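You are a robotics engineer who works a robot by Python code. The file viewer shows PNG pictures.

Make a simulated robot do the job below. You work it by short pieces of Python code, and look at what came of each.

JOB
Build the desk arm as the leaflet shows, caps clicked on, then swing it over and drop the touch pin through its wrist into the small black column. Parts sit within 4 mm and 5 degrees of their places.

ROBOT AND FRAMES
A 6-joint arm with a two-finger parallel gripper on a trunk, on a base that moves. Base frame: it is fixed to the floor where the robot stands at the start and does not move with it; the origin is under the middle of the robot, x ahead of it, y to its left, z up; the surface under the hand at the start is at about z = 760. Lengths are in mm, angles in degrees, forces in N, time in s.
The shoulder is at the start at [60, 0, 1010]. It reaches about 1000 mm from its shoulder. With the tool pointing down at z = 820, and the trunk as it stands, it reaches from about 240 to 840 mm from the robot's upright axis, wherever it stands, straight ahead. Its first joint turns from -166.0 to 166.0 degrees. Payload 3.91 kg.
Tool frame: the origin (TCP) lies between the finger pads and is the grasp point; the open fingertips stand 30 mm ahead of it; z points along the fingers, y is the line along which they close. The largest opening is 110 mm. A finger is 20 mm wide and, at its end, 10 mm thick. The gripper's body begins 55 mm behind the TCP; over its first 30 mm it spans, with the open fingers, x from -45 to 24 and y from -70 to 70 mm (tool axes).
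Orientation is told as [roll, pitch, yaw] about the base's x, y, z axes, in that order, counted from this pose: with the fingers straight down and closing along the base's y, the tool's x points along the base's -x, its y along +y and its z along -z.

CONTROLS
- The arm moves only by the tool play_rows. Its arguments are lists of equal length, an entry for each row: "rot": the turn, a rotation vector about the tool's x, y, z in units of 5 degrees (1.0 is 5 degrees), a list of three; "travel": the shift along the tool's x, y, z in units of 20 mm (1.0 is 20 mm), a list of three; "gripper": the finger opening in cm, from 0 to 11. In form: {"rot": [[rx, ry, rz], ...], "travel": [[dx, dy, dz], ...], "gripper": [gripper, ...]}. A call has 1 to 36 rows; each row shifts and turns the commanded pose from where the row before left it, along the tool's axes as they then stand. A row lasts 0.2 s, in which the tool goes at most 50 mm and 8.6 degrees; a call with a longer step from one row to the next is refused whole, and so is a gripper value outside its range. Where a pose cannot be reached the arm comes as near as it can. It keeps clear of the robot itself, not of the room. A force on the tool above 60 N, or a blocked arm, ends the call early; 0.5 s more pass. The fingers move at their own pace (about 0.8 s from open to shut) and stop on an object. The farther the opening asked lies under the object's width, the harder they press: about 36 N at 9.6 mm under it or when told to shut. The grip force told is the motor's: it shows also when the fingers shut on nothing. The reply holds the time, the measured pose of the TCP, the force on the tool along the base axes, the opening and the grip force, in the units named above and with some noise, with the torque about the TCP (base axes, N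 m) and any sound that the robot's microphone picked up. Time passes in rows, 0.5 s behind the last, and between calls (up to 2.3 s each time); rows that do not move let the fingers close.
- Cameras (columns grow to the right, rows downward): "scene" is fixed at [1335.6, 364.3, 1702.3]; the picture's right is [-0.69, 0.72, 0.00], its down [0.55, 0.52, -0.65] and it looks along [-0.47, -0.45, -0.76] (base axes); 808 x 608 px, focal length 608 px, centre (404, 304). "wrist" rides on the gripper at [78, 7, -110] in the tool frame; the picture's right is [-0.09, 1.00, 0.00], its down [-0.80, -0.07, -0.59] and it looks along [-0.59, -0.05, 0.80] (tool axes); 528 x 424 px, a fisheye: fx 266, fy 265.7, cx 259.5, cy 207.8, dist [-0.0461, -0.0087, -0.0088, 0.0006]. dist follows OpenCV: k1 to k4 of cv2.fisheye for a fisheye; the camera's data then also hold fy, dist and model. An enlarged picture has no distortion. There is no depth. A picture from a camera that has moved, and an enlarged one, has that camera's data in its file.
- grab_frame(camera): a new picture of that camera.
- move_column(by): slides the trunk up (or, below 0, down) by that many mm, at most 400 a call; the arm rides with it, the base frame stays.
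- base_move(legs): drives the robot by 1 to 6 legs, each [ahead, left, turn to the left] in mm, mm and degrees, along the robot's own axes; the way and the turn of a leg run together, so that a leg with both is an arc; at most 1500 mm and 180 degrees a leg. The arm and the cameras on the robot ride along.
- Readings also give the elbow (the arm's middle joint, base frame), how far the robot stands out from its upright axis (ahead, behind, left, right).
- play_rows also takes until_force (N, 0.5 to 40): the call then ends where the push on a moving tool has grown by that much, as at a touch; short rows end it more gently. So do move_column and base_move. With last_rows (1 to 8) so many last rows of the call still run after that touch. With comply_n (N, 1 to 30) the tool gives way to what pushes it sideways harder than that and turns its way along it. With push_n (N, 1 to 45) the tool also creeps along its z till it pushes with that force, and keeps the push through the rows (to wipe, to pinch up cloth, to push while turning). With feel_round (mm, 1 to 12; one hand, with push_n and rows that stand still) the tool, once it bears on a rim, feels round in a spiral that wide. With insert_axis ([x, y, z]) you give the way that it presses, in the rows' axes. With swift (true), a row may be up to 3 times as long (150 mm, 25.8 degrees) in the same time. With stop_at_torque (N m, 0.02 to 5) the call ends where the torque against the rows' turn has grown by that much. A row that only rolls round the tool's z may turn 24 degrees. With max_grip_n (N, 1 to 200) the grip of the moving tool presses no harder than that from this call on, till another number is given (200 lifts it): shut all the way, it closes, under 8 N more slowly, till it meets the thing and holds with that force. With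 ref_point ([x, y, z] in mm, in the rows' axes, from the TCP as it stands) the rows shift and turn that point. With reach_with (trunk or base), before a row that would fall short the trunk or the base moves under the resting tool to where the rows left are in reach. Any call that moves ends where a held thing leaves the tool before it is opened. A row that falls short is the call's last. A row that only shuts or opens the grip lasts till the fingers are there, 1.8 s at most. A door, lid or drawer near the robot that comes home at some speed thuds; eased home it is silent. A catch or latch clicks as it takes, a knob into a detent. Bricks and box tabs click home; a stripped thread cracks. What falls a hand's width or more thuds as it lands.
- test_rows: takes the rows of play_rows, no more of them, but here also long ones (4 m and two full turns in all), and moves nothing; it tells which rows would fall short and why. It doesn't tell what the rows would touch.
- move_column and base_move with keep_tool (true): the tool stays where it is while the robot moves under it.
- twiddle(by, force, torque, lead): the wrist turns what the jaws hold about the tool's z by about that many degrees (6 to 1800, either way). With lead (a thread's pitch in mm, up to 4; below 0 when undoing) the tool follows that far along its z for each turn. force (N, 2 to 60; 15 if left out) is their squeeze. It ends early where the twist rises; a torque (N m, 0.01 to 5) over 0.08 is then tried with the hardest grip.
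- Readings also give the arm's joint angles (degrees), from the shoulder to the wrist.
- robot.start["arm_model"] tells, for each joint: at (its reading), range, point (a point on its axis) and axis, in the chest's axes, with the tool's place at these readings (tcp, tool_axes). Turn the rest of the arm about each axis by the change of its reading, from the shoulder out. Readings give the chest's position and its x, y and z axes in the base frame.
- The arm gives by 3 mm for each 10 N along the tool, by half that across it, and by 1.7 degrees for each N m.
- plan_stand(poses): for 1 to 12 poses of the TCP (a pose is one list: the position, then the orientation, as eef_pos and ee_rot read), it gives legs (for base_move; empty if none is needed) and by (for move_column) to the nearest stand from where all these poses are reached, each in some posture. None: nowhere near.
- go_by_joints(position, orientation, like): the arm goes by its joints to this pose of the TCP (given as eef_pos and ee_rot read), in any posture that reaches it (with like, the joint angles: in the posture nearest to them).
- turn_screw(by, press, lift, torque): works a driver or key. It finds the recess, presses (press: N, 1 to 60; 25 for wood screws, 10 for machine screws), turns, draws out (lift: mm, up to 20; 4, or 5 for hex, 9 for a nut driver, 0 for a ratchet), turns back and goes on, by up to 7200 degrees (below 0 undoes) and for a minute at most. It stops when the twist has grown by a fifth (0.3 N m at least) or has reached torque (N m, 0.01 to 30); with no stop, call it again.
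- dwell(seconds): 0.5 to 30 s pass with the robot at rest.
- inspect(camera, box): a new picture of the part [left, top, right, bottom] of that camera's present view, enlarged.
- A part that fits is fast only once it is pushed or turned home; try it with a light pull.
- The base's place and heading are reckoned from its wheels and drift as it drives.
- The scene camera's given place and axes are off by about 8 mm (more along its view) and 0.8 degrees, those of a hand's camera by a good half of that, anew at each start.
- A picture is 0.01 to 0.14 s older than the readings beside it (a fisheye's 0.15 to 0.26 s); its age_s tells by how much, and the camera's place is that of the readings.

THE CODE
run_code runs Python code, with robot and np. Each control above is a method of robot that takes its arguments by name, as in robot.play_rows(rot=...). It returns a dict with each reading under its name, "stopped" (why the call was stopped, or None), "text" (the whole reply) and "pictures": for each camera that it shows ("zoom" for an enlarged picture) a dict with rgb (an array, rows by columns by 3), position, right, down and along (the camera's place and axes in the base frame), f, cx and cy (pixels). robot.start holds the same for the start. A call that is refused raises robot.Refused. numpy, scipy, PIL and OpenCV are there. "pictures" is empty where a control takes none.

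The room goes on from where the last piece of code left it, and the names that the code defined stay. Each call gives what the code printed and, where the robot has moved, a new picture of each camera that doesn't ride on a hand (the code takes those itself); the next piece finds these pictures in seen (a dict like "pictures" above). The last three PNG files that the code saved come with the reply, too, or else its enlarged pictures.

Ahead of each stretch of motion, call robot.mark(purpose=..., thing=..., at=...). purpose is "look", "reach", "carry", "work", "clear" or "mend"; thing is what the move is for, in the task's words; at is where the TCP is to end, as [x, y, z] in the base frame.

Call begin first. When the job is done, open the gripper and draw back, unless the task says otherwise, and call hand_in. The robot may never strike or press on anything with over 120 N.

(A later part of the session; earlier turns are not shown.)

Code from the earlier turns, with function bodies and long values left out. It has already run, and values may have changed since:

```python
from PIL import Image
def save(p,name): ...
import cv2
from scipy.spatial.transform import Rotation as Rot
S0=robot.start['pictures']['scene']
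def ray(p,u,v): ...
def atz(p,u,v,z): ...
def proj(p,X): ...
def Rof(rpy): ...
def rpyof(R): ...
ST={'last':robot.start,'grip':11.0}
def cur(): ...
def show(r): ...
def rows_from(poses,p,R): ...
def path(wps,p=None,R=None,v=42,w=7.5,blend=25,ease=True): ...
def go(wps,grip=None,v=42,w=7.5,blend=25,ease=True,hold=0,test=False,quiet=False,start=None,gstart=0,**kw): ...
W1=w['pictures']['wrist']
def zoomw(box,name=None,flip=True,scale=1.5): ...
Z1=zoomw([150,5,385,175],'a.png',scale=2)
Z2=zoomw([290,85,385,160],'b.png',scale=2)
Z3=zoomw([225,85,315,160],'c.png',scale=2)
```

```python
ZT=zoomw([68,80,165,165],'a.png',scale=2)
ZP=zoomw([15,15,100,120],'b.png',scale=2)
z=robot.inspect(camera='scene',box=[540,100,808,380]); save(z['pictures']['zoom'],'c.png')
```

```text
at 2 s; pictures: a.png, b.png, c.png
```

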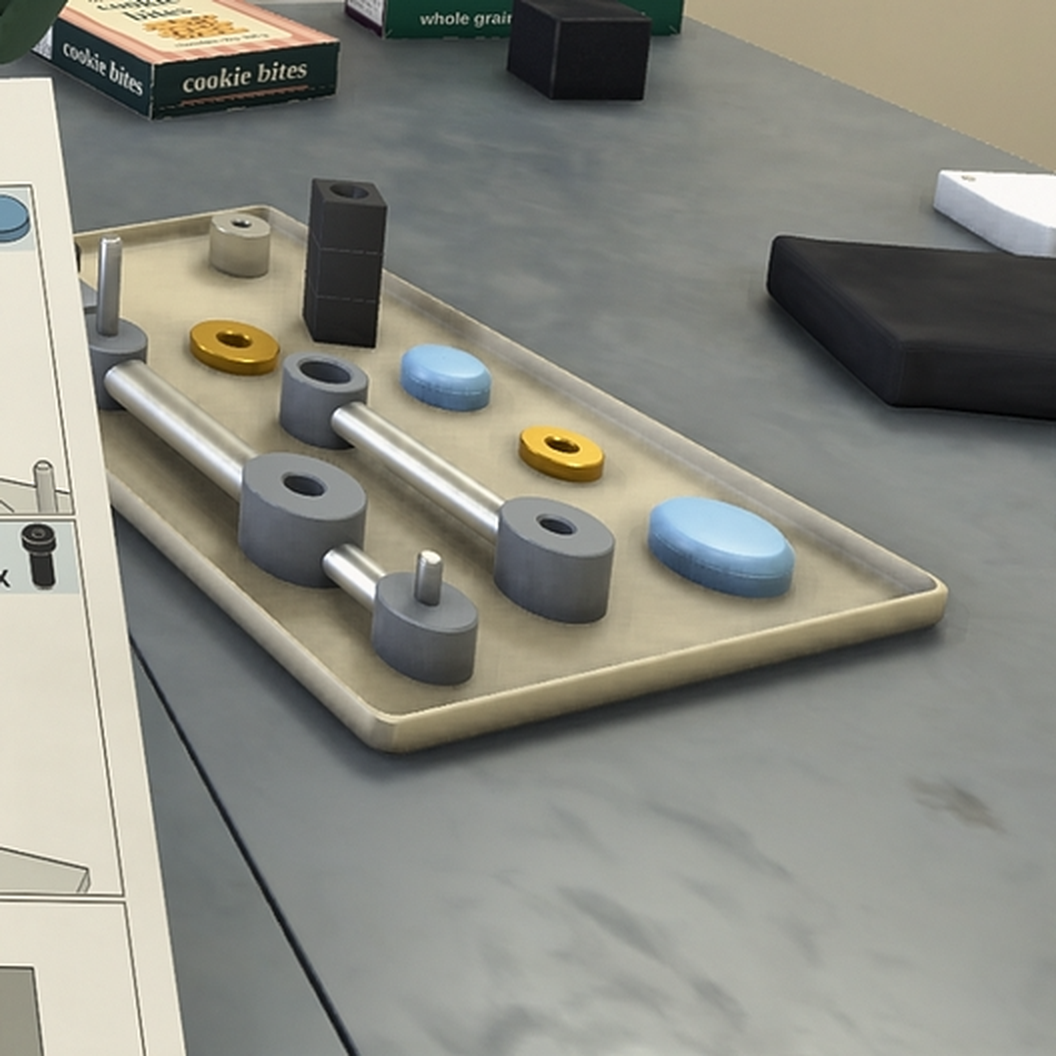

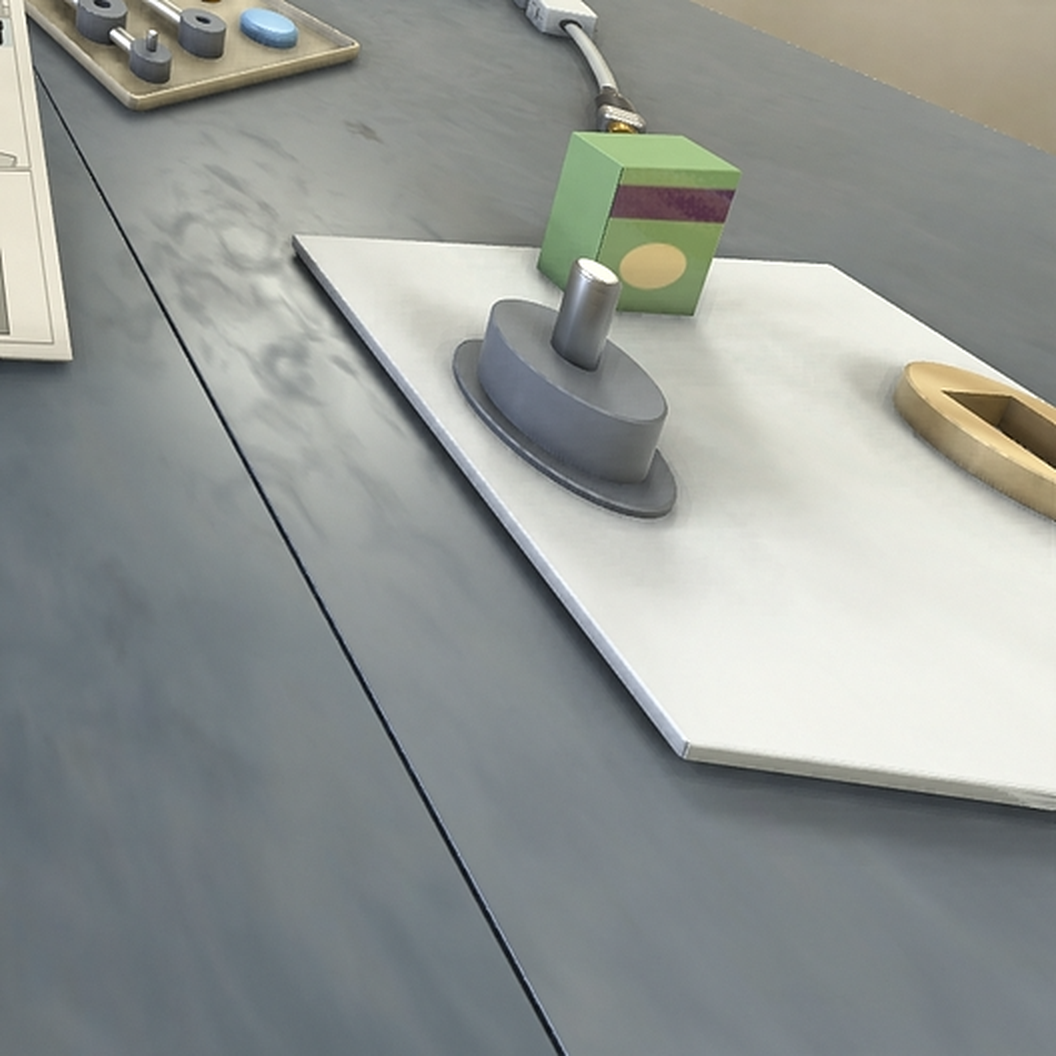

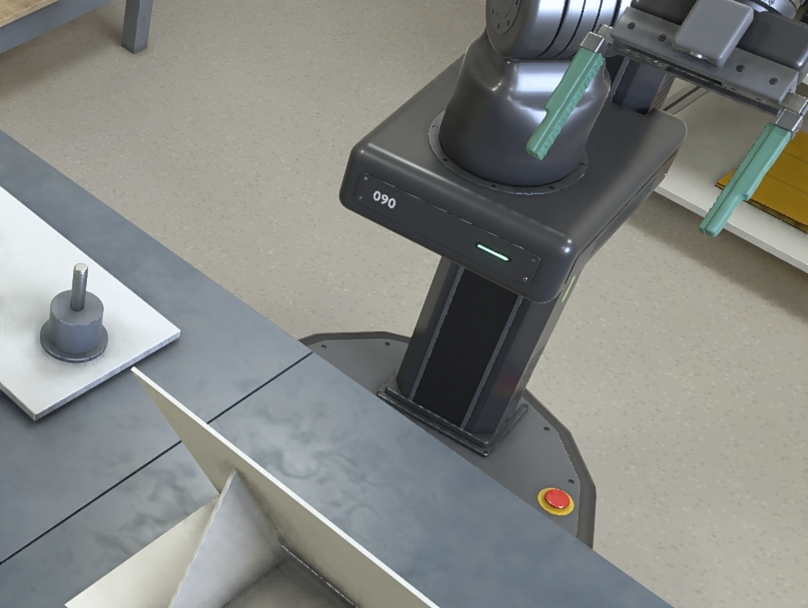

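```python
ZC=z['pictures']['zoom']
for zz in (780,800,830): print(zz,[atz(ZC,u,v,zz) for u,v in ((355,147),(572,245),(688,122))])
# vertical extent of chest corner
def zon(p,u,v,xy):
    o,d=ray(p,u,v); t=((np.array(xy)-o[:2])@d[:2])/(d[:2]@d[:2]); return o+t*d
print('corner', zon(ZC,572,245,[170,120]), zon(ZC,550,302,[170,120]))
print('joint1 base',[atz(ZC,u,v,zz) for zz in (790,810,830) for u,v in ((430,130),(585,170))])
for zz in (150,200,250,300): print('col foot',zz,[atz(ZC,u,v,zz) for u,v in ((378,392),(487,452),(526,403))])
W0=dict(W1); W0.update(position=np.array([368.3,234.8,1179.5]),right=np.array([0.0883,0.9961,0.0007]),down=np.array([0.8015,-0.0715,0.5936]),along=np.array([0.5914,-0.0519,-0.8048]))
print('legs',atz(W0,90,82,0),atz(W0,443,102,0))
print('edge',[atz(W0,u,v,760) for u,v in ((122,87),(260,79),(461,121),(30,110))])
def tri(obs):
    A=np.zeros((3,3));b=np.zeros(3)
    rs=[ray(*o) for o in obs]
    for o,d in rs:
        M=np.eye(3)-np.outer(d,d);A+=M;b+=M@o
    X=np.linalg.solve(A,b)
    return X,[round(float(np.linalg.norm(np.cross(X-o,d))),1) for o,d in rs]
ST_=robot.inspect(camera='scene',box=[190,260,440,480])['pictures']['zoom']
SP_=robot.inspect(camera='scene',box=[360,170,530,300])['pictures']['zoom']
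def uf(u,v,s=2): return (527-((u+.5)/s-.5),527-((v+.5)/s-.5))
T=dict(col=((254,224),(348,190)),wt=((185,348),(240,224)),bw=((348,329),(235,341)),sw=((383,173),(562,444)),wrist=((417,249),(325,371)),fe=((522,144),(556,526)),stub=((618,165),(429,555)),epin=((440,316),(111,240)))
for n,(a,b) in T.items(): print(n,*tri([(ST_,*a),(ZT,*uf(*b))]))
T=dict(post=((536,246),(597,270)),c3=((438,566),(294,236)),c4=((749,386),(686,742)),c2=((54,211),(829,264)))
for n,(a,b) in T.items(): print(n,*tri([(SP_,*a),(ZP,*uf(*b))]))
for n,(u,v,zz) in dict(pin=(333,409,850),bush=(386,399,810),bcap=(444,111,778),scap=(326,224,778)).items(): print(n,atz(ST_,u,v,zz))
```

```text
780 [array([ 100. , -145.2,  780. ]), array([ 88.8, 113. , 780. ]), array([-210.6,  110.2,  780. ])]
800 [array([ 126.8, -134.2,  800. ]), array([115.8, 118.5, 800. ]), array([-177.1,  115.7,  800. ])]
830 [array([ 167. , -117.6,  830. ]), array([156.4, 126.6, 830. ]), array([-126.8,  124. ,  830. ])]
corner [168.2 129.  838.7] [167.3 133.6 764. ]
joint1 base [array([ 26.1, -94.7, 790. ]), array([-27. ,  67.7, 790. ]), array([ 54.8, -84.6, 810. ]), array([  2.9,  74.2, 810. ]), array([ 83.5, -74.6, 830. ]), array([ 32.7,  80.7, 830. ])]
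col foot 150 [array([-209.3, -118.3,  150. ]), array([-214.7,   70.6,  150. ]), array([-351.5,   65.1,  150. ])]
col foot 200 [array([-159.5, -102.8,  200. ]), array([-164.7,   80.1,  200. ]), array([-297.1,   74.7,  200. ])]
col foot 250 [array([-109.8,  -87.3,  250. ]), array([-114.8,   89.6,  250. ]), array([-242.8,   84.3,  250. ])]
col foot 300 [array([-60. , -71.7, 300. ]), array([-64.9,  99. , 300. ]), array([-188.5,   94. ,  300. ])]
legs [ 365.2 -630.1    0. ] [ 617.3 1204.8    0. ]
edge [array([398.7,  -4.6, 760. ]), array([429.5, 230.4, 760. ]), array([491.3, 642.2, 760. ]), array([ 358.7, -281.4,  760. ])]
col [1036.2 -275.9  842.3] [2.2, 2.2]
wt [1110.1 -267.7  789.1] [2.8, 2.8]
bw [1022.8 -213.   772.7] [2.6, 2.6]
sw [ 920.3 -297.8  773.5] [2.8, 2.8]
wrist [ 957.4 -214.8  795. ] [2.0, 2.0]
fe [ 845.  -231.2  794.5] [2.0, 2.0]
stub [ 819.8 -160.8  808.1] [2.0, 2.0]
epin [1001.7 -135.4  844.3] [2.6, 2.6]
post [ 560.2 -182.   872.1] [0.6, 0.6]
c3 [ 661.  -144.4  774.3] [1.5, 1.5]
c4 [ 477.1 -112.1  775.9] [1.0, 1.0]
c2 [ 611.3 -437.4  773.4] [2.1, 2.1]
pin [1091.5 -125.3  850. ]
bush [1053.  -130.3  810. ]
bcap [ 854.9 -303.8  778. ]
scap [ 980.4 -285.   778. ]
at 2 s; pictures: 024_zoom.png, 025_zoom.png
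```

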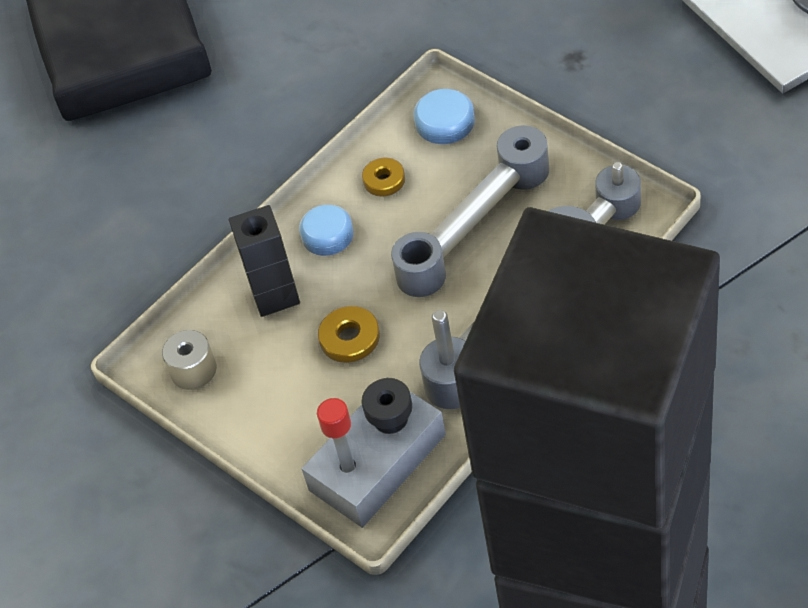

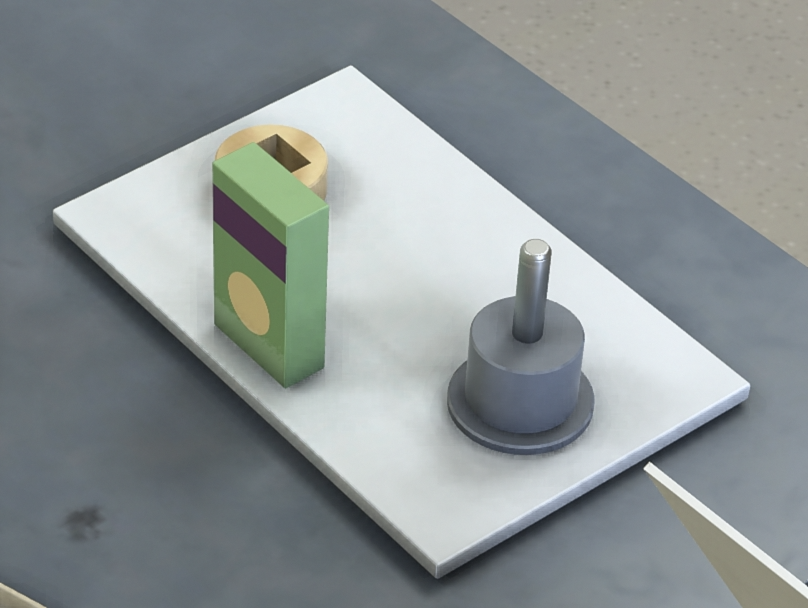

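```python
print('leaf top R',*tri([(ZC,133,368),(Z1,*uf(896,130))]))
print('leaf top L',*tri([(S0,745,465),(Z1,*uf(188,145))]))
print('leaf bot R',atz(Z1,*uf(988,797),765),'L',atz(Z1,*uf(100,762),765))
print(ST['last']['text'])
# leaflet FROM ABOVE -> plate coords
src=np.array([uf(153,250),uf(787,264),uf(844,763),uf(171,736)],np.float32)
c3=np.array([661,-144.4]);c2=np.array([611.3,-437.4]);c4=np.array([477.1,-112.1]);c1=c4+c2-c3
print(np.linalg.norm(c3-c2),np.linalg.norm(c3-c4),np.degrees(np.arctan2(*(c3-c4)[::-1])))
H=cv2.getPerspectiveTransform(src,np.array([c3,c2,c1,c4],np.float32))
for n,(u,v) in dict(post=(279,490),wt=(171,397),elbow=(513,691),sock=(692,502),g1=(423,290),g2=(547,352)).items():
    print(n,cv2.perspectiveTransform(np.array([[uf(u,v)]],np.float32),H)[0,0])
print(atz(SP_,272,152,794), atz(SP_,528,335,822),atz(SP_,286,226,870))
print(zon(SP_,286,226,atz(SP_,286,386,773)[:2]))
print(robot.plan_stand(poses=[[1110,-268,800,0,0,0],[1092,-125,860,0,0,0],[460,-265,880,0,0,0],[560,-182,850,0,0,0],[525,-370,860,0,0,0]]))
```

```text
leaf top R [ 761.7   14.3 1025.8] [1.1, 1.1]
leaf top L [ 819.1  427.8 1028.9] [3.1, 3.1]
leaf bot R [617.   32.3 765. ] L [674.4 448.4 765. ]
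time_s: 2.4
eef_pos: [490.5, 207.3, 1162.4]
ee_rot: [-0.4, -41.7, 0.1]
ft_force: [0.4, -0.3, -0.2]
wrist_torque: [0.01, -0.01, 0.0]
finger_gap: 110.1
grip_force: 0.0
joint angles: [-43.2, 9.0, 0.0, 100.6, -40.3, 45.2, 65.9]
elbow: [69.9, 12.1, 1443.3]
joints allow a turn about the tool's z of: [100.0, -230.0]
trunk travel left (down, up): [-425.0, 115.0]
robot x, y, heading: [0.3, 3.4, 0.3]
stands out: [517.0, 280.0, 291.0, 280.0]
chest position: [0.4, 0.6, 1009.4]
chest axes: [[1.0, 0.0, -0.0002], [0.0, 1.0, -0.0005], [0.0002, 0.0005, 1.0]]
297.1852789086297 186.71502349837837 -9.961762069242509
post [ 559.8 -181.9]
wt [ 602.3 -140.1]
elbow [ 472.1 -268.4]
sock [ 528.6 -367.3]
g1 [ 626.3 -267.4]
g2 [ 594.  -318.1]
[ 524.2 -370.9  794. ] [ 562.7 -178.8  822. ] [ 624.7 -270.7  870. ]
[ 625.5 -269.9  871. ]
{'stopped': None, 'text': 'legs: [[450.0, 75.0, 0.0]]\nby: 100.0', 'legs': [[450.0, 75.0, 0.0]], 'by': 100.0, 'pictures': {}}
at 2 s; pictures: scene
```

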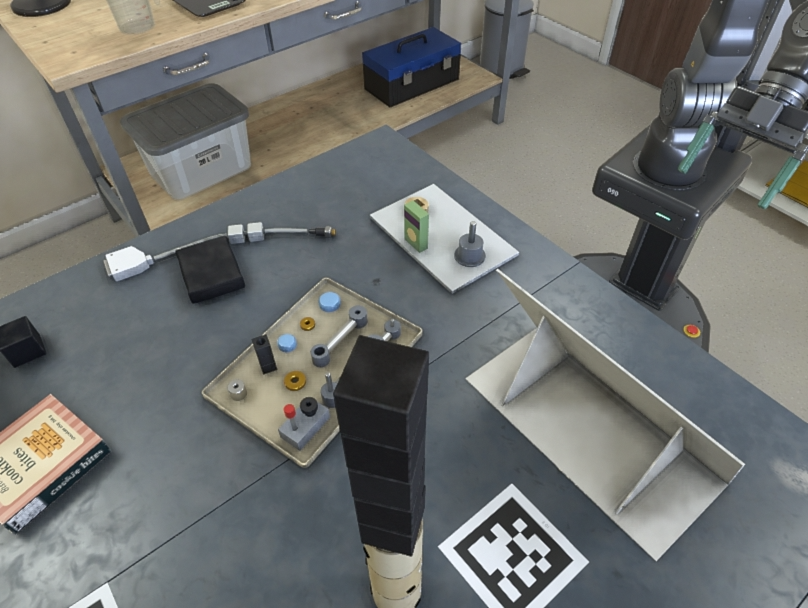

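```python
AM=robot.start['arm_model']
from scipy.optimize import least_squares
PT=np.array(AM['point']);AX=np.array(AM['axis']);AT=np.array(AM['at'])
def fk(q):
    R=np.eye(3);t=np.zeros(3);pts=[]
    for i in range(7):
        pts.append(R@PT[i]+t)
        if i==2: continue
        Ri=Rot.from_rotvec(AX[i]/np.linalg.norm(AX[i])*np.radians(q[i]-AT[i])).as_matrix()
        t=R@(PT[i]-Ri@PT[i])+t;R=R@Ri
    return R@np.array(AM['tcp'])+t,R@np.array(AM['tool_axes']).T,np.array(pts)
print(fk(ST['last']['joint angles'])[0]+[0.4,0.6,1009.4])
def Rz(a): return Rot.from_euler('z',a,degrees=True).as_matrix()
def ik(p,R,stand,q0=None):
    x,y,h,by=stand
    pl=Rz(-h)@(np.array(p,float)-[x,y,1009.4+by]);Rl=Rz(-h)@R
    if q0 is None:
        a=-np.degrees(np.arctan2(pl[1],pl[0]-60))-8
        q0=np.array([a,30,0,90,0,50,-a+rpyof(Rl)[2]*-1])
    def f(v):
        q=np.insert(v,2,0);a,b,_=fk(q);return np.r_[a-pl,200*Rot.from_matrix(b.T@Rl).as_rotvec(),0.002*v[3]]
    s=least_squares(f,np.delete(q0,2));q=np.insert(s.x,2,0)
    pts=fk(q)[2]@Rz(h).T+[x,y,1009.4+by]
    return q,np.linalg.norm(s.fun[:6]),pts
WP=dict(wt=([1110,-268,800],0),pin=([1092,-125,865],0),col=([1036,-276,850],0),bw=([1023,-213,795],0),post=([560,-182,850],0),postcap=([560,-182,900],0),elb=([472,-268,880],0),elbcap=([472,-268,930],0),stub=([602,-140,890],0),sock=([527,-369,870],0))
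for stand in [(330,40,-35,100),(320,0,-30,100),(340,80,-40,100),(300,-30,-25,80),(370,90,-40,100)]:
    J=np.array(stand[:2])+60*Rz(stand[2])[:2,0]
    print('stand',stand,'J',J)
    for n,(p,yaw) in WP.items():
        q,e,pts=ik(p,Rof([0,0,yaw]),stand)
        print('  %7s'%n,'r %.0f'%np.linalg.norm(p[:2]-J),q,'err %.1f'%e,'elbow',pts[3])
```

```text
[ 488.5  205.2 1161.3]
stand (330, 40, -35, 100) J [379.1   5.6]
       wt r 780 [-19.3  95.7   0.    4.5  -0.   79.9 -15.7] err 0.0 elbow [ 794.8 -111.9 1117.3]
      pin r 725 [-29.8  77.4   0.   35.   -0.   67.7  -5.2] err 0.0 elbow [ 785.   -31.9 1252.8]
      col r 715 [-17.1  77.2   0.   38.1  -0.   64.8 -17.9] err 0.0 elbow [ 766.4 -120.5 1253.7]
       bw r 680 [-21.8  78.2   0.   46.6  -0.   55.2 -13.2] err 0.0 elbow [ 777.9  -88.8 1246.6]
     post r 261 [ -3.5  51.8   0.  128.6   1.7  -0.4 -33.2] err 0.1 elbow [ 639.9 -155.2 1414.7]
  postcap r 261 [ -3.6  40.7   0.  129.8  -0.2   9.5 -31.2] err 0.0 elbow [ 584.7 -121.3 1468.3]
      elb r 289 [ 23.1  45.2   0.  125.1  -0.3   9.8 -57.8] err 0.0 elbow [ 520.5 -223.6 1448.3]
   elbcap r 289 [ 23.   35.    0.  125.1  -0.2  19.9 -57.9] err 0.0 elbow [ 486.7 -169.3 1490.5]
     stub r 266 [-16.1  43.    0.  128.8  -0.2   8.3 -18.7] err 0.0 elbow [ 620.5  -77.9 1458.5]
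     sock r 403 [ 24.   50.    0.  106.1  -0.1  23.9 -58.9] err 0.0 elbow [ 530.8 -249.6 1424.4]
stand (320, 0, -30, 100) J [372. -30.]
       wt r 775 [-17.   93.9   0.    8.4  -0.   77.7 -13. ] err 0.0 elbow [ 792.2 -127.9 1130.4]
      pin r 726 [-27.7  77.6   0.   34.4  -0.   68.   -2.3] err 0.0 elbow [ 779.7  -47.2 1251.1]
      col r 708 [-15.   76.3   0.   40.2  -0.   63.5 -15. ] err 0.0 elbow [ 763.  -135.6 1260.1]
       bw r 676 [-19.9  77.8   0.   47.7  -0.   54.6 -10.1] err 0.0 elbow [ 774.2 -102.6 1249.5]
     post r 242 [ -6.8  52.7   0.  131.8   0.5  -4.4 -23.7] err 0.0 elbow [ 657.3 -153.3 1410.1]
  postcap r 242 [ -6.8  40.7   0.  132.9  -0.3   6.5 -22.8] err 0.0 elbow [ 593.5 -125.9 1468.4]
      elb r 258 [ 22.4  45.2   0.  130.2  -0.6   4.6 -51.8] err 0.0 elbow [ 535.5 -244.5 1447.9]
   elbcap r 258 [ 22.4  33.8   0.  130.1  -0.2  16.1 -52.2] err 0.0 elbow [ 491.3 -187.1 1494.7]
     stub r 255 [-19.3  43.    0.  130.6  -0.2   6.4 -10.4] err 0.0 elbow [ 622.9  -78.  1458.3]
     sock r 373 [ 25.2  48.8   0.  111.2  -0.2  20.  -55.1] err 0.0 elbow [ 536.5 -269.3 1430.4]
stand (340, 80, -40, 100) J [386.   41.4]
       wt r 787 [-21.6  99.1   0.   -3.2  -0.   84.2 -18.4] err 0.0 elbow [ 795.4  -95.1 1091.4]
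      pin r 725 [-31.9  77.5   0.   34.7  -0.   67.9  -8.1] err 0.0 elbow [ 789.6  -16.4 1252. ]
      col r 723 [-19.2  78.5   0.   35.1  -0.   66.4 -20.8] err 0.0 elbow [ 769.3 -105.1 1244.7]
       bw r 686 [-23.7  78.9   0.   44.9  -0.   56.2 -16.3] err 0.0 elbow [ 780.6  -74.5 1241.7]
     post r 283 [ -1.3  51.4   0.  125.4  -0.7   3.3 -38. ] err 0.0 elbow [ 622.5 -149.1 1417.3]
  postcap r 283 [ -1.4  41.    0.  126.1  -0.2  12.9 -38.5] err 0.0 elbow [ 575.4 -111.4 1467.1]
      elb r 321 [ 22.6  45.6   0.  119.8  -0.2  14.6 -62.4] err 0.0 elbow [ 509.9 -200.7 1446. ]
   elbcap r 321 [ 22.6  36.5   0.  119.8  -0.1  23.7 -62.5] err 0.0 elbow [ 483.9 -150.5 1484.8]
     stub r 282 [-13.4  43.1   0.  126.2  -0.2  10.8 -26.4] err 0.0 elbow [ 614.6  -73.9 1458. ]
     sock r 434 [ 22.3  51.5   0.  100.7  -0.1  27.9 -62.2] err 0.0 elbow [ 526.5 -229.  1416.6]
stand (300, -30, -25, 80) J [354.4 -55.4]
       wt r 785 [-14.1  95.1   0.    2.5  -0.   82.5 -10.9] err 0.0 elbow [ 778.3 -137.9 1101.8]
      pin r 741 [-24.7  78.3   0.   29.3  -0.   72.4  -0.3] err 0.0 elbow [ 764.2  -58.2 1226.2]
      col r 716 [-12.3  75.7   0.   37.9  -0.   66.5 -12.7] err 0.0 elbow [ 747.7 -144.6 1244.6]
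       bw r 687 [-17.2  77.    0.   45.5  -0.   57.6  -7.8] err 0.0 elbow [ 757.3 -111.2 1235.3]
     post r 241 [ -9.1  48.    0.  132.3   1.   -0.2 -16.9] err 0.1 elbow [ 628.1 -134.2 1414.9]
  postcap r 241 [ -9.2  35.8   0.  132.8  -0.2  11.4 -15.7] err 0.0 elbow [ 555.9 -113.5 1467.8]
      elb r 243 [ 20.3  40.7   0.  132.8  -0.4   6.6 -44.9] err 0.0 elbow [ 523.5 -228.2 1448.4]
   elbcap r 243 [ 20.3  28.6   0.  132.   -0.2  19.4 -45.1] err 0.0 elbow [ 466.8 -170.9 1491.2]
     stub r 262 [-20.6  38.5   0.  129.6  -0.1  12.   -4.2] err 0.0 elbow [ 580.8  -73.4 1457.5]
     sock r 358 [ 25.5  45.    0.  113.8  -0.1  21.1 -50.4] err 0.0 elbow [ 524.  -263.6 1428.8]
stand (370, 90, -40, 100) J [416.   51.4]
       wt r 764 [-20.2  90.8   0.   15.6  -0.   73.7 -19.8] err 0.0 elbow [ 820.1  -94.7 1154.1]
      pin r 699 [-30.7  73.7   0.   43.4  -0.   62.9  -9.2] err 0.0 elbow [ 808.4  -13.  1278.3]
      col r 701 [-17.5  75.4   0.   42.3  -0.   62.3 -22.5] err 0.0 elbow [ 787.7 -103.1 1266.6]
       bw r 662 [-22.1  76.3   0.   51.5  -0.   52.2 -17.8] err 0.0 elbow [ 801.2  -73.4 1260.1]
     post r 274 [  4.4  51.6   0.  127.   -1.7   1.5 -42.8] err 0.0 elbow [ 632.9 -162.9 1416.2]
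  postcap r 274 [  4.4  40.8   0.  127.6  -0.2  11.6 -44.2] err 0.0 elbow [ 588.3 -119.2 1467.7]
      elb r 324 [ 28.3  45.7   0.  119.3  -0.2  15.  -68.1] err 0.0 elbow [ 515.4 -202.3 1445.7]
   elbcap r 324 [ 28.3  36.7   0.  119.3  -0.1  24.  -68.2] err 0.0 elbow [ 494.8 -150.3 1484.2]
     stub r 267 [ -8.4  43.    0.  128.7  -0.2   8.4 -31.3] err 0.0 elbow [ 633.1  -83.1 1458.5]
     sock r 435 [ 26.5  51.5   0.  100.6  -0.1  28.  -66.4] err 0.0 elbow [ 536.5 -228.8 1416.4]
at 2 s; pictures: none, as the robot has not moved
```

```python
for n,(u,v,zz) in dict(e0=(388,126,760),e1=(200,210,760),e2=(0,297,760),legA=(498,123,0),bin=(505,78,0),legB=(145,245,0),wall=(600,68,0),wall2=(50,232,0),shelfA=(503,92,180),shelfB=(400,130,180),topA=(55,90,850),topB=(280,18,850)).items():
    print(n,atz(S0,u,v,zz))
z=robot.inspect(camera='scene',box=[0,0,560,320]); save(z['pictures']['zoom'],'a.png')
p=zoomw([0,60,120,260],'b.png',scale=2)
```

```text
e0 [ 311.1 -676.2  760. ]
e1 [ 868.1 -750.1  760. ]
e2 [1310.8 -815.9  760. ]
legA [ -912.7 -1137.9     0. ]
bin [-1285.  -1380.2     0. ]
legB [  767.7 -1626.3    -0. ]
wall [-1737.  -1064.4     0. ]
wall2 [  997.3 -1978.3     0. ]
shelfA [ -898.3 -1123.5   180. ]
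shelfB [ -333.8 -1256.6   180. ]
topA [  901.2 -1336.8   850. ]
topB [  218. -1240.   850.]
at 2 s; pictures: a.png, b.png
```

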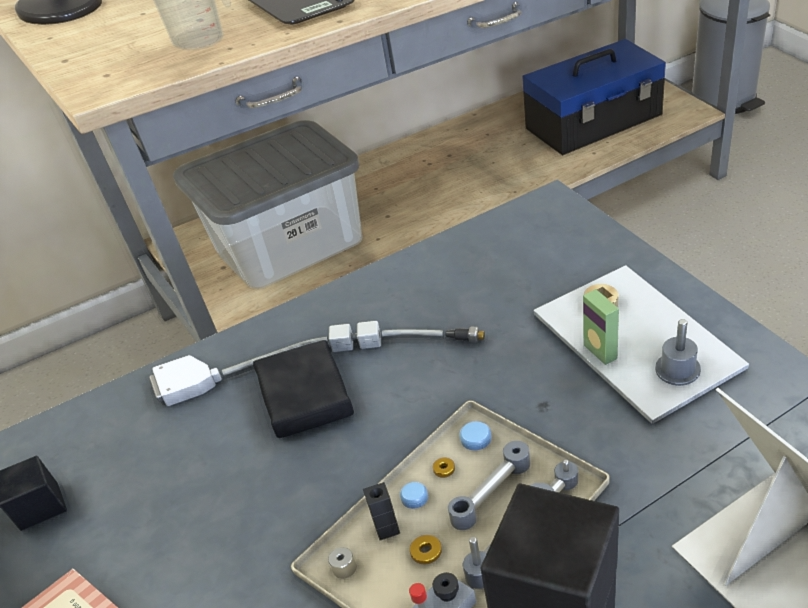

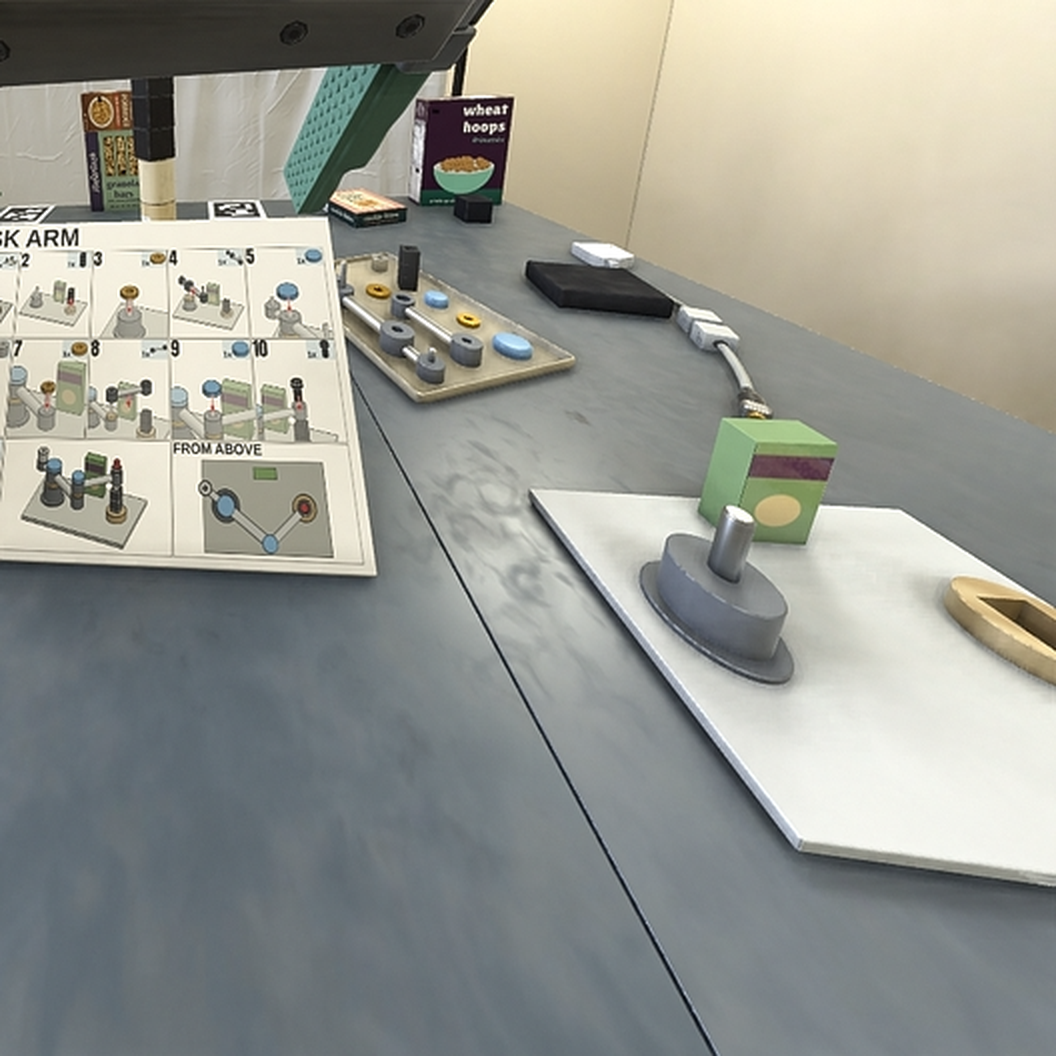

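```python
import os
print(sorted(os.listdir('.'))[:60])
def segdist(a,b,c,d):
    ts=np.linspace(0,1,40)[:,None];A=a+(b-a)*ts;B=c+(d-c)*ts
    return np.linalg.norm(A[:,None]-B[None],axis=2).min()
LT=(np.array([761.7,14.3,1027]),np.array([819,428,1027.]))
WP=dict(wt=([1102,-268,800],[0,-15,-15]),pin=([1092,-125,865],[0,0,0]),bush=([1053,-130,825],[0,0,0]),col=([1036,-276,850],[0,0,8]),bw=([1023,-213,795],[0,0,0]),hub=([875,-153,800],[0,0,8]),post=([560,-182,852],[0,0,-10]),postarm=([560,-182,865],[0,0,-136]),postcap=([560,-182,895],[0,0,-10]),elb=([472,-268,890],[0,0,-50]),stub=([596,-146,895],[0,-15,44]),sock=([527,-369,860],[0,0,-10]))
for stand in [(340,65,0,70),(345,80,0,70)]:
    J=np.array(stand[:2])+60*Rz(stand[2])[:2,0]
    print('stand',stand,'J',J)
    for n,(p,e) in WP.items():
        q,er,pts=ik(p,Rof(e),stand)
        d=min(segdist(pts[1],pts[3],*LT),segdist(pts[3],pts[4],*LT),segdist(pts[4],pts[5],*LT))
        pl=np.array(p,float)-[stand[0],stand[1],stand[3]]
        p0,Rc=cur()
        mid=(np.array([500,-150,1000.]),Rof([0,0,e[2]/2]))
        rot,tr=rows_from([mid,(pl+[0,0,80],Rof(e)),(pl,Rof(e))],p0,Rc)
        t=robot.test_rows(rot=rot,travel=tr,gripper=[6]*3)['text'].replace('\n',' | ')
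        print('  %7s'%n,'r %.0f'%np.linalg.norm(p[:2]-J),q,'err %.1f'%er,'leaf %.0f'%d,t[:200])
```

```text
['.link', '.mark', '.new', '.shown', 'a.png', 'b.png', 'c.png', 'now.json', 'pics', 'printed.txt']
stand (340, 65, 0, 70) J [400.  65.]
       wt r 777 [20.9 81.1  0.  33.7  1.9 50.4 -7. ] err 0.0 leaf 168 every row is in reach
      pin r 718 [ 10.1  73.7   0.   37.9  -0.1  68.5 -10.1] err 0.0 leaf 181 every row is in reach
     bush r 681 [ 11.1  72.5   0.   48.3  -0.1  59.3 -11.1] err 0.0 leaf 166 every row is in reach
      col r 722 [ 22.9  75.5   0.   36.5  -0.1  68.1 -30.9] err 0.0 leaf 201 every row is in reach
       bw r 682 [ 18.5  75.4   0.   47.3  -0.1  57.3 -18.5] err 0.0 leaf 169 every row is in reach
      hub r 523 [ 17.4  61.5   0.   83.6  -0.1  34.9 -25.3] err 0.0 leaf 150 every row is in reach
     post r 294 [ 44.1  44.8   0.  124.3  -0.3  10.9 -33.8] err 0.0 leaf 280 every row is in reach
  postarm r 294 [ 44.1  42.2   0.  124.4  -0.2  13.4  92.1] err 0.0 leaf 283 every row is in reach
  postcap r 294 [ 44.1  36.2   0.  124.3  -0.2  19.5 -33.9] err 0.0 leaf 291 every row is in reach
      elb r 341 [ 66.6  39.2   0.  116.8  -0.1  24.  -16.5] err 0.0 leaf 365 every row is in reach
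     stub r 288 [  46.5   36.3    0.   118.9   32.4   28.8 -119.6] err 0.0 leaf 291 every row is in reach
     sock r 452 [ 65.3  49.7   0.   97.8  -0.1  32.5 -55.2] err 0.0 leaf 357 every row is in reach
stand (345, 80, 0, 70) J [405.  80.]
       wt r 779 [22.2 81.4  0.  32.8  2.3 51.  -8.4] err 0.0 leaf 163 every row is in reach
      pin r 717 [ 11.3  73.6   0.   38.1  -0.1  68.3 -11.3] err 0.0 leaf 182 every row is in reach
     bush r 681 [ 12.4  72.4   0.   48.4  -0.1  59.2 -12.4] err 0.0 leaf 166 every row is in reach
      col r 724 [ 24.2  75.9   0.   35.5  -0.1  68.6 -32.2] err 0.0 leaf 195 every row is in reach
       bw r 684 [ 19.8  75.6   0.   46.8  -0.1  57.6 -19.8] err 0.0 leaf 167 every row is in reach
      hub r 525 [ 19.1  61.6   0.   83.3  -0.1  35.1 -27.1] err 0.0 leaf 149 every row is in reach
     post r 304 [ 46.9  44.9   0.  122.7  -0.2  12.4 -36.6] err 0.0 leaf 280 every row is in reach
  postarm r 304 [ 46.9  42.4   0.  122.8  -0.2  14.8  89.3] err 0.0 leaf 283 every row is in reach
  postcap r 304 [ 46.9  36.6   0.  122.7  -0.1  20.7 -36.7] err 0.0 leaf 291 every row is in reach
      elb r 354 [ 68.4  39.9   0.  114.5  -0.1  25.5 -18.3] err 0.0 leaf 362 every row is in reach
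     stub r 296 [  49.1   36.8    0.   117.5   30.9   30.1 -120.5] err 0.0 leaf 291 every row is in reach
     sock r 465 [ 66.7  50.5   0.   95.5  -0.1  34.  -56.6] err 0.0 leaf 353 every row is in reach
at 2 s; pictures: scene
```

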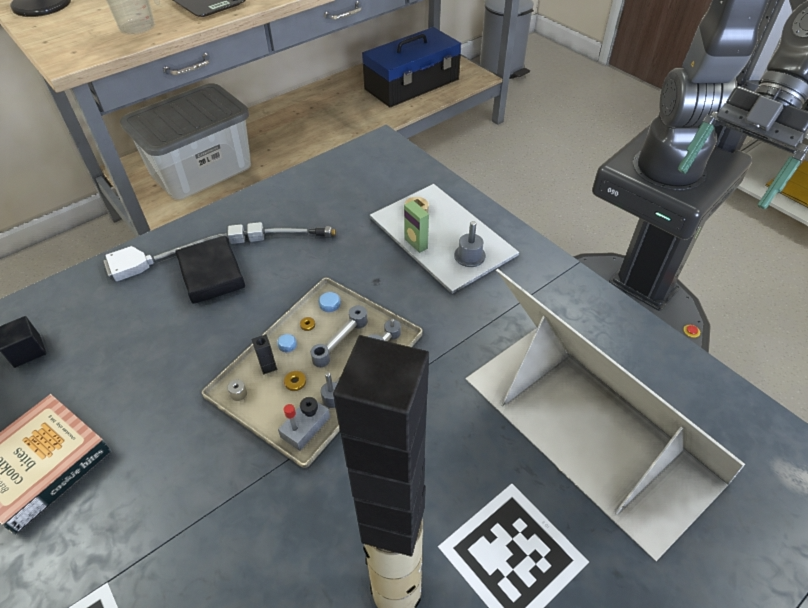

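```python
print(sorted(os.listdir('pics'))[:60])
robot.mark(purpose='reach',thing='small black column',at=[840,282,1237])
r=robot.move_column(by=75); ST['last']=r; print(r['text'])
z=robot.inspect(camera='scene',box=[540,100,808,380]); ZC2=z['pictures']['zoom']; save(ZC2,'a.png')
```

```text
['000_scene.json', '000_scene.png', '000_wrist.json', '000_wrist.png', '001_scene.json', '001_scene.png', '002_zoom.json', '002_zoom.png', '003_zoom.json', '003_zoom.png', '004_wrist.json', '004_wrist.png', '005_zoom.json', '005_zoom.png', '006_zoom.json', '006_zoom.png', '007_zoom.json', '007_zoom.png', '010_wrist.json', '010_wrist.png', '011_scene.json', '011_scene.png', '012_zoom.json', '012_zoom.png', '013_zoom.json', '013_zoom.png', '014_zoom.json', '014_zoom.png', '015_zoom.json', '015_zoom.png', '016_zoom.json', '016_zoom.png', '017_zoom.json', '017_zoom.png', '018_zoom.json', '018_zoom.png', '019_zoom.json', '019_zoom.png', '020_zoom.json', '020_zoom.png', '021_zoom.json', '021_zoom.png', '022_zoom.json', '022_zoom.png', '023_zoom.json', '023_zoom.png', '024_zoom.json', '024_zoom.png', '025_zoom.json', '025_zoom.png', '027_scene.json', '027_scene.png', '028_zoom.json', '028_zoom.png', '029_zoom.json', '029_zoom.png', '054_scene.json', '054_scene.png']
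time_s: 3.9
eef_pos: [488.8, 205.1, 1236.1]
ee_rot: [-0.4, -41.7, 0.1]
ft_force: [0.6, 0.3, -0.4]
wrist_torque: [0.01, -0.02, -0.03]
finger_gap: 110.1
grip_force: 0.0
joint angles: [-43.2, 9.0, 0.0, 100.8, -40.3, 45.2, 65.9]
elbow: [71.1, 12.8, 1518.0]
trunk travel left (down, up): [-500.0, 40.0]
robot x, y, heading: [0.3, 3.4, 0.3]
stands out: [516.0, 280.0, 291.0, 280.0]
chest position: [0.0, 0.7, 1085.1]
chest axes: [[1.0, 0.0, -0.0002], [0.0, 1.0, -0.0005], [0.0002, 0.0005, 1.0]]
at 4 s; pictures: scene, a.png
```

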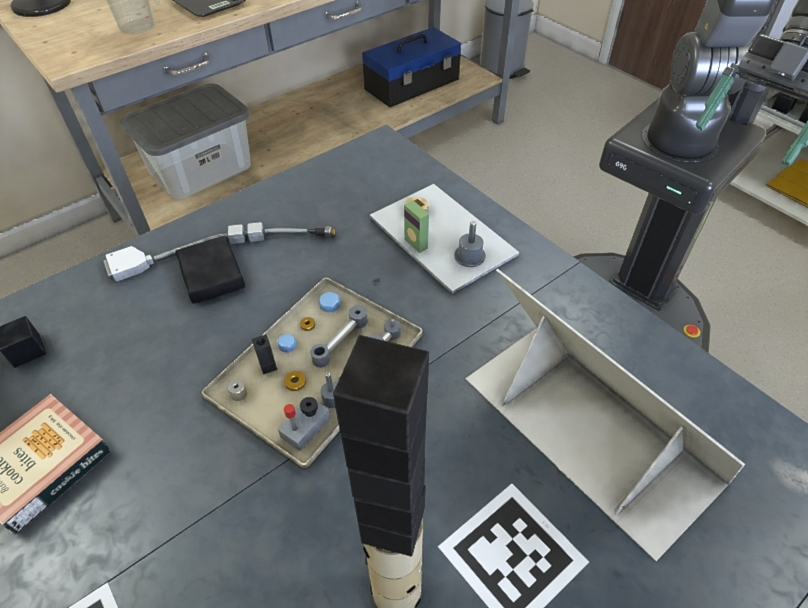

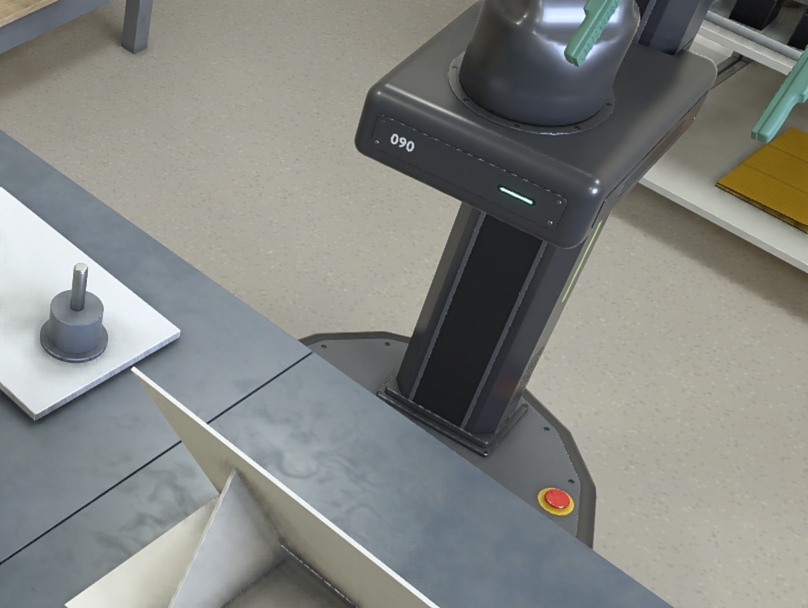

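```python
Zs=dict(ZC2); Zs['position']=ZC2['position']-[0,0,75.7]
a=tri([(ZC,528,278),(Zs,552,223)]);b=tri([(ZC,360,196),(Zs,377,141)]);print(a,b)
low=zon(ZC2,570,247,[a[0][0],a[0][1]+22]);print(low)
if low[2]>815:
    r=robot.base_move(legs=[[350,72,0]]); ST['last']=r; print(r['text'])
    w=robot.grab_frame(camera='wrist'); W2=w['pictures']['wrist']; save(W2,'a.png')
```

```text
(array([119.1,  92.4, 740.3]), [0.5, 0.5]) (array([ 133.8, -108.9,  749. ]), [0.0, 0.0])
[118.3 118.  798.6]
at 4 s; pictures: none, as the robot has not moved
```

```python
r=robot.base_move(legs=[[350,72,0]]); ST['last']=r; print(r['text'])
w=robot.grab_frame(camera='wrist'); W2=w['pictures']['wrist']; save(W2,'a.png')
```

```text
time_s: 6.5
eef_pos: [849.4, 284.8, 1236.4]
ee_rot: [-0.1, -42.0, 0.3]
ft_force: [-0.9, 0.0, -0.5]
wrist_torque: [0.0, 0.0, 0.03]
finger_gap: 110.1
grip_force: 0.1
joint angles: [-43.1, 8.9, 0.0, 100.9, -40.5, 44.8, 66.2]
elbow: [434.9, 93.0, 1517.2]
trunk travel left (down, up): [-500.0, 40.0]
robot x, y, heading: [360.7, 76.8, 0.3]
stands out: [517.0, 280.0, 290.0, 280.0]
chest position: [361.9, 77.8, 1085.3]
chest axes: [[1.0, 0.0064, -0.0003], [-0.0064, 1.0, -0.0005], [0.0003, 0.0005, 1.0]]
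at 7 s; pictures: scene, a.png
```

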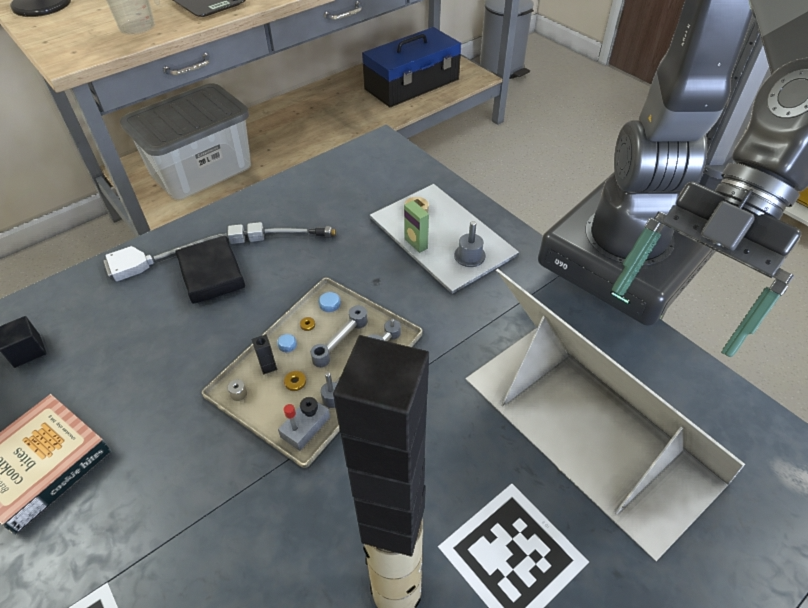

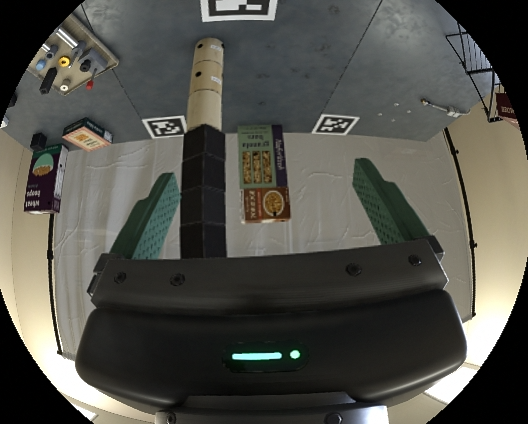

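```python
print('tower foot',atz(W2,209,48,760), tri([(W2,207,127),(S0,388,545)]))
V={}
V['v2_tray']=zoomw([15,12,125,100])
wps=[([900,0,1150],Rof([0,-18,2])),([970,-215,1010],Rof([0,0,5]))]
go(wps,test=True)
robot.mark(purpose='reach',thing='small black column',at=[970,-215,1010])
r=go(wps,grip=6.0,blend=80)
w=robot.grab_frame(camera='wrist'); W3=w['pictures']['wrist']; save(W3,'a.png')
```

```text
tower foot [1170.3  168.5  760. ] (array([1170.6,  178.3,  999.2]), [3.3, 3.3])
15 every row is in reach
t 10.7 pos [968.3, -213.6, 1010.0] rot [0.1, 0.0, 4.9] F [0.5, 0.1, 0.3] T [0.02, 0.02, 0.01] gap 60.2 gf 0.0 stop None
    joint angles: [22.4, 50.4, 0.0, 61.5, 0.1, 68.1, -26.9]
    joints allow a turn about the tool's z of: [200.0, -140.0]
at 11 s; pictures: scene, a.png
```

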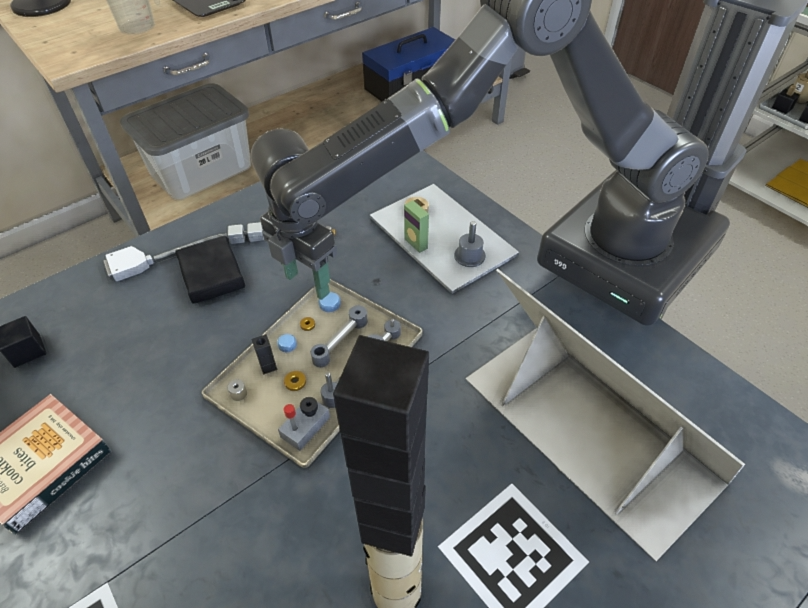

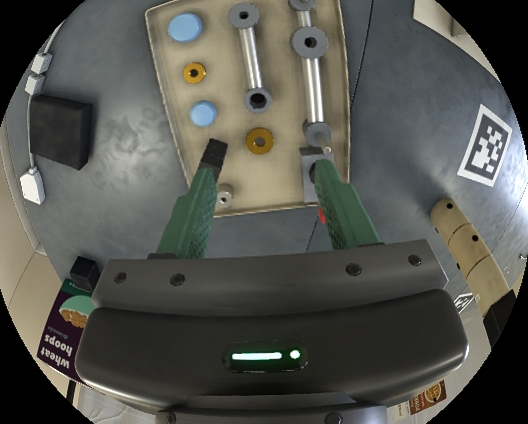

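```python
V['v3_a']=zoomw([160,0,275,130],'a.png',flip=False,scale=2)
V['v3_b']=zoomw([225,0,350,130],'b.png',flip=False,scale=2)
V['v3_c']=zoomw([180,105,345,225],'c.png',flip=False,scale=2)
np.set_printoptions(precision=4)
for k in ('v3_a','v3_b','v3_c'): print(V[k]['position'],V[k]['along'],V[k]['right'],V[k]['f'],V[k]['cx'],V[k]['cy'])
print(W3['position'],W3['along'])
w=robot.grab_frame(camera='wrist'); print(w.keys(), w['text'])
np.set_printoptions(precision=2)
print(open('pics/'+sorted(os.listdir('pics'))[-2]).read())
```

```text
[ 891.1 -213.7 1120.2] [ 0.5926 -0.0006 -0.8055] [0.004  1.     0.0023] 612.9 410.4 713.6
[ 891.1 -213.7 1120.2] [ 0.5926 -0.0006 -0.8055] [0.004  1.     0.0023] 629.2 163.0 719.2
[ 891.1 -213.7 1120.2] [ 0.5926 -0.0006 -0.8055] [0.004  1.     0.0023] 768.7 253.2 403.1
[ 891.1 -213.7 1120.2] [ 0.5926 -0.0006 -0.8055]
dict_keys(['stopped', 'text', 'taken', 'pictures']) taken
{"position": [891.1, -213.7, 1120.2], "right": [0.004, 1.0, 0.0023], "down": [0.8055, -0.0046, 0.5926], "along": [0.5926, -0.0006, -0.8055], "f": 266.0, "cx": 259.5, "cy": 207.8, "fy": 265.7, "dist": [-0.0461, -0.0087, -0.0088, 0.0006], "model": "fisheye", "age_s": 0.175}
at 11 s; pictures: a.png, b.png, c.png
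```

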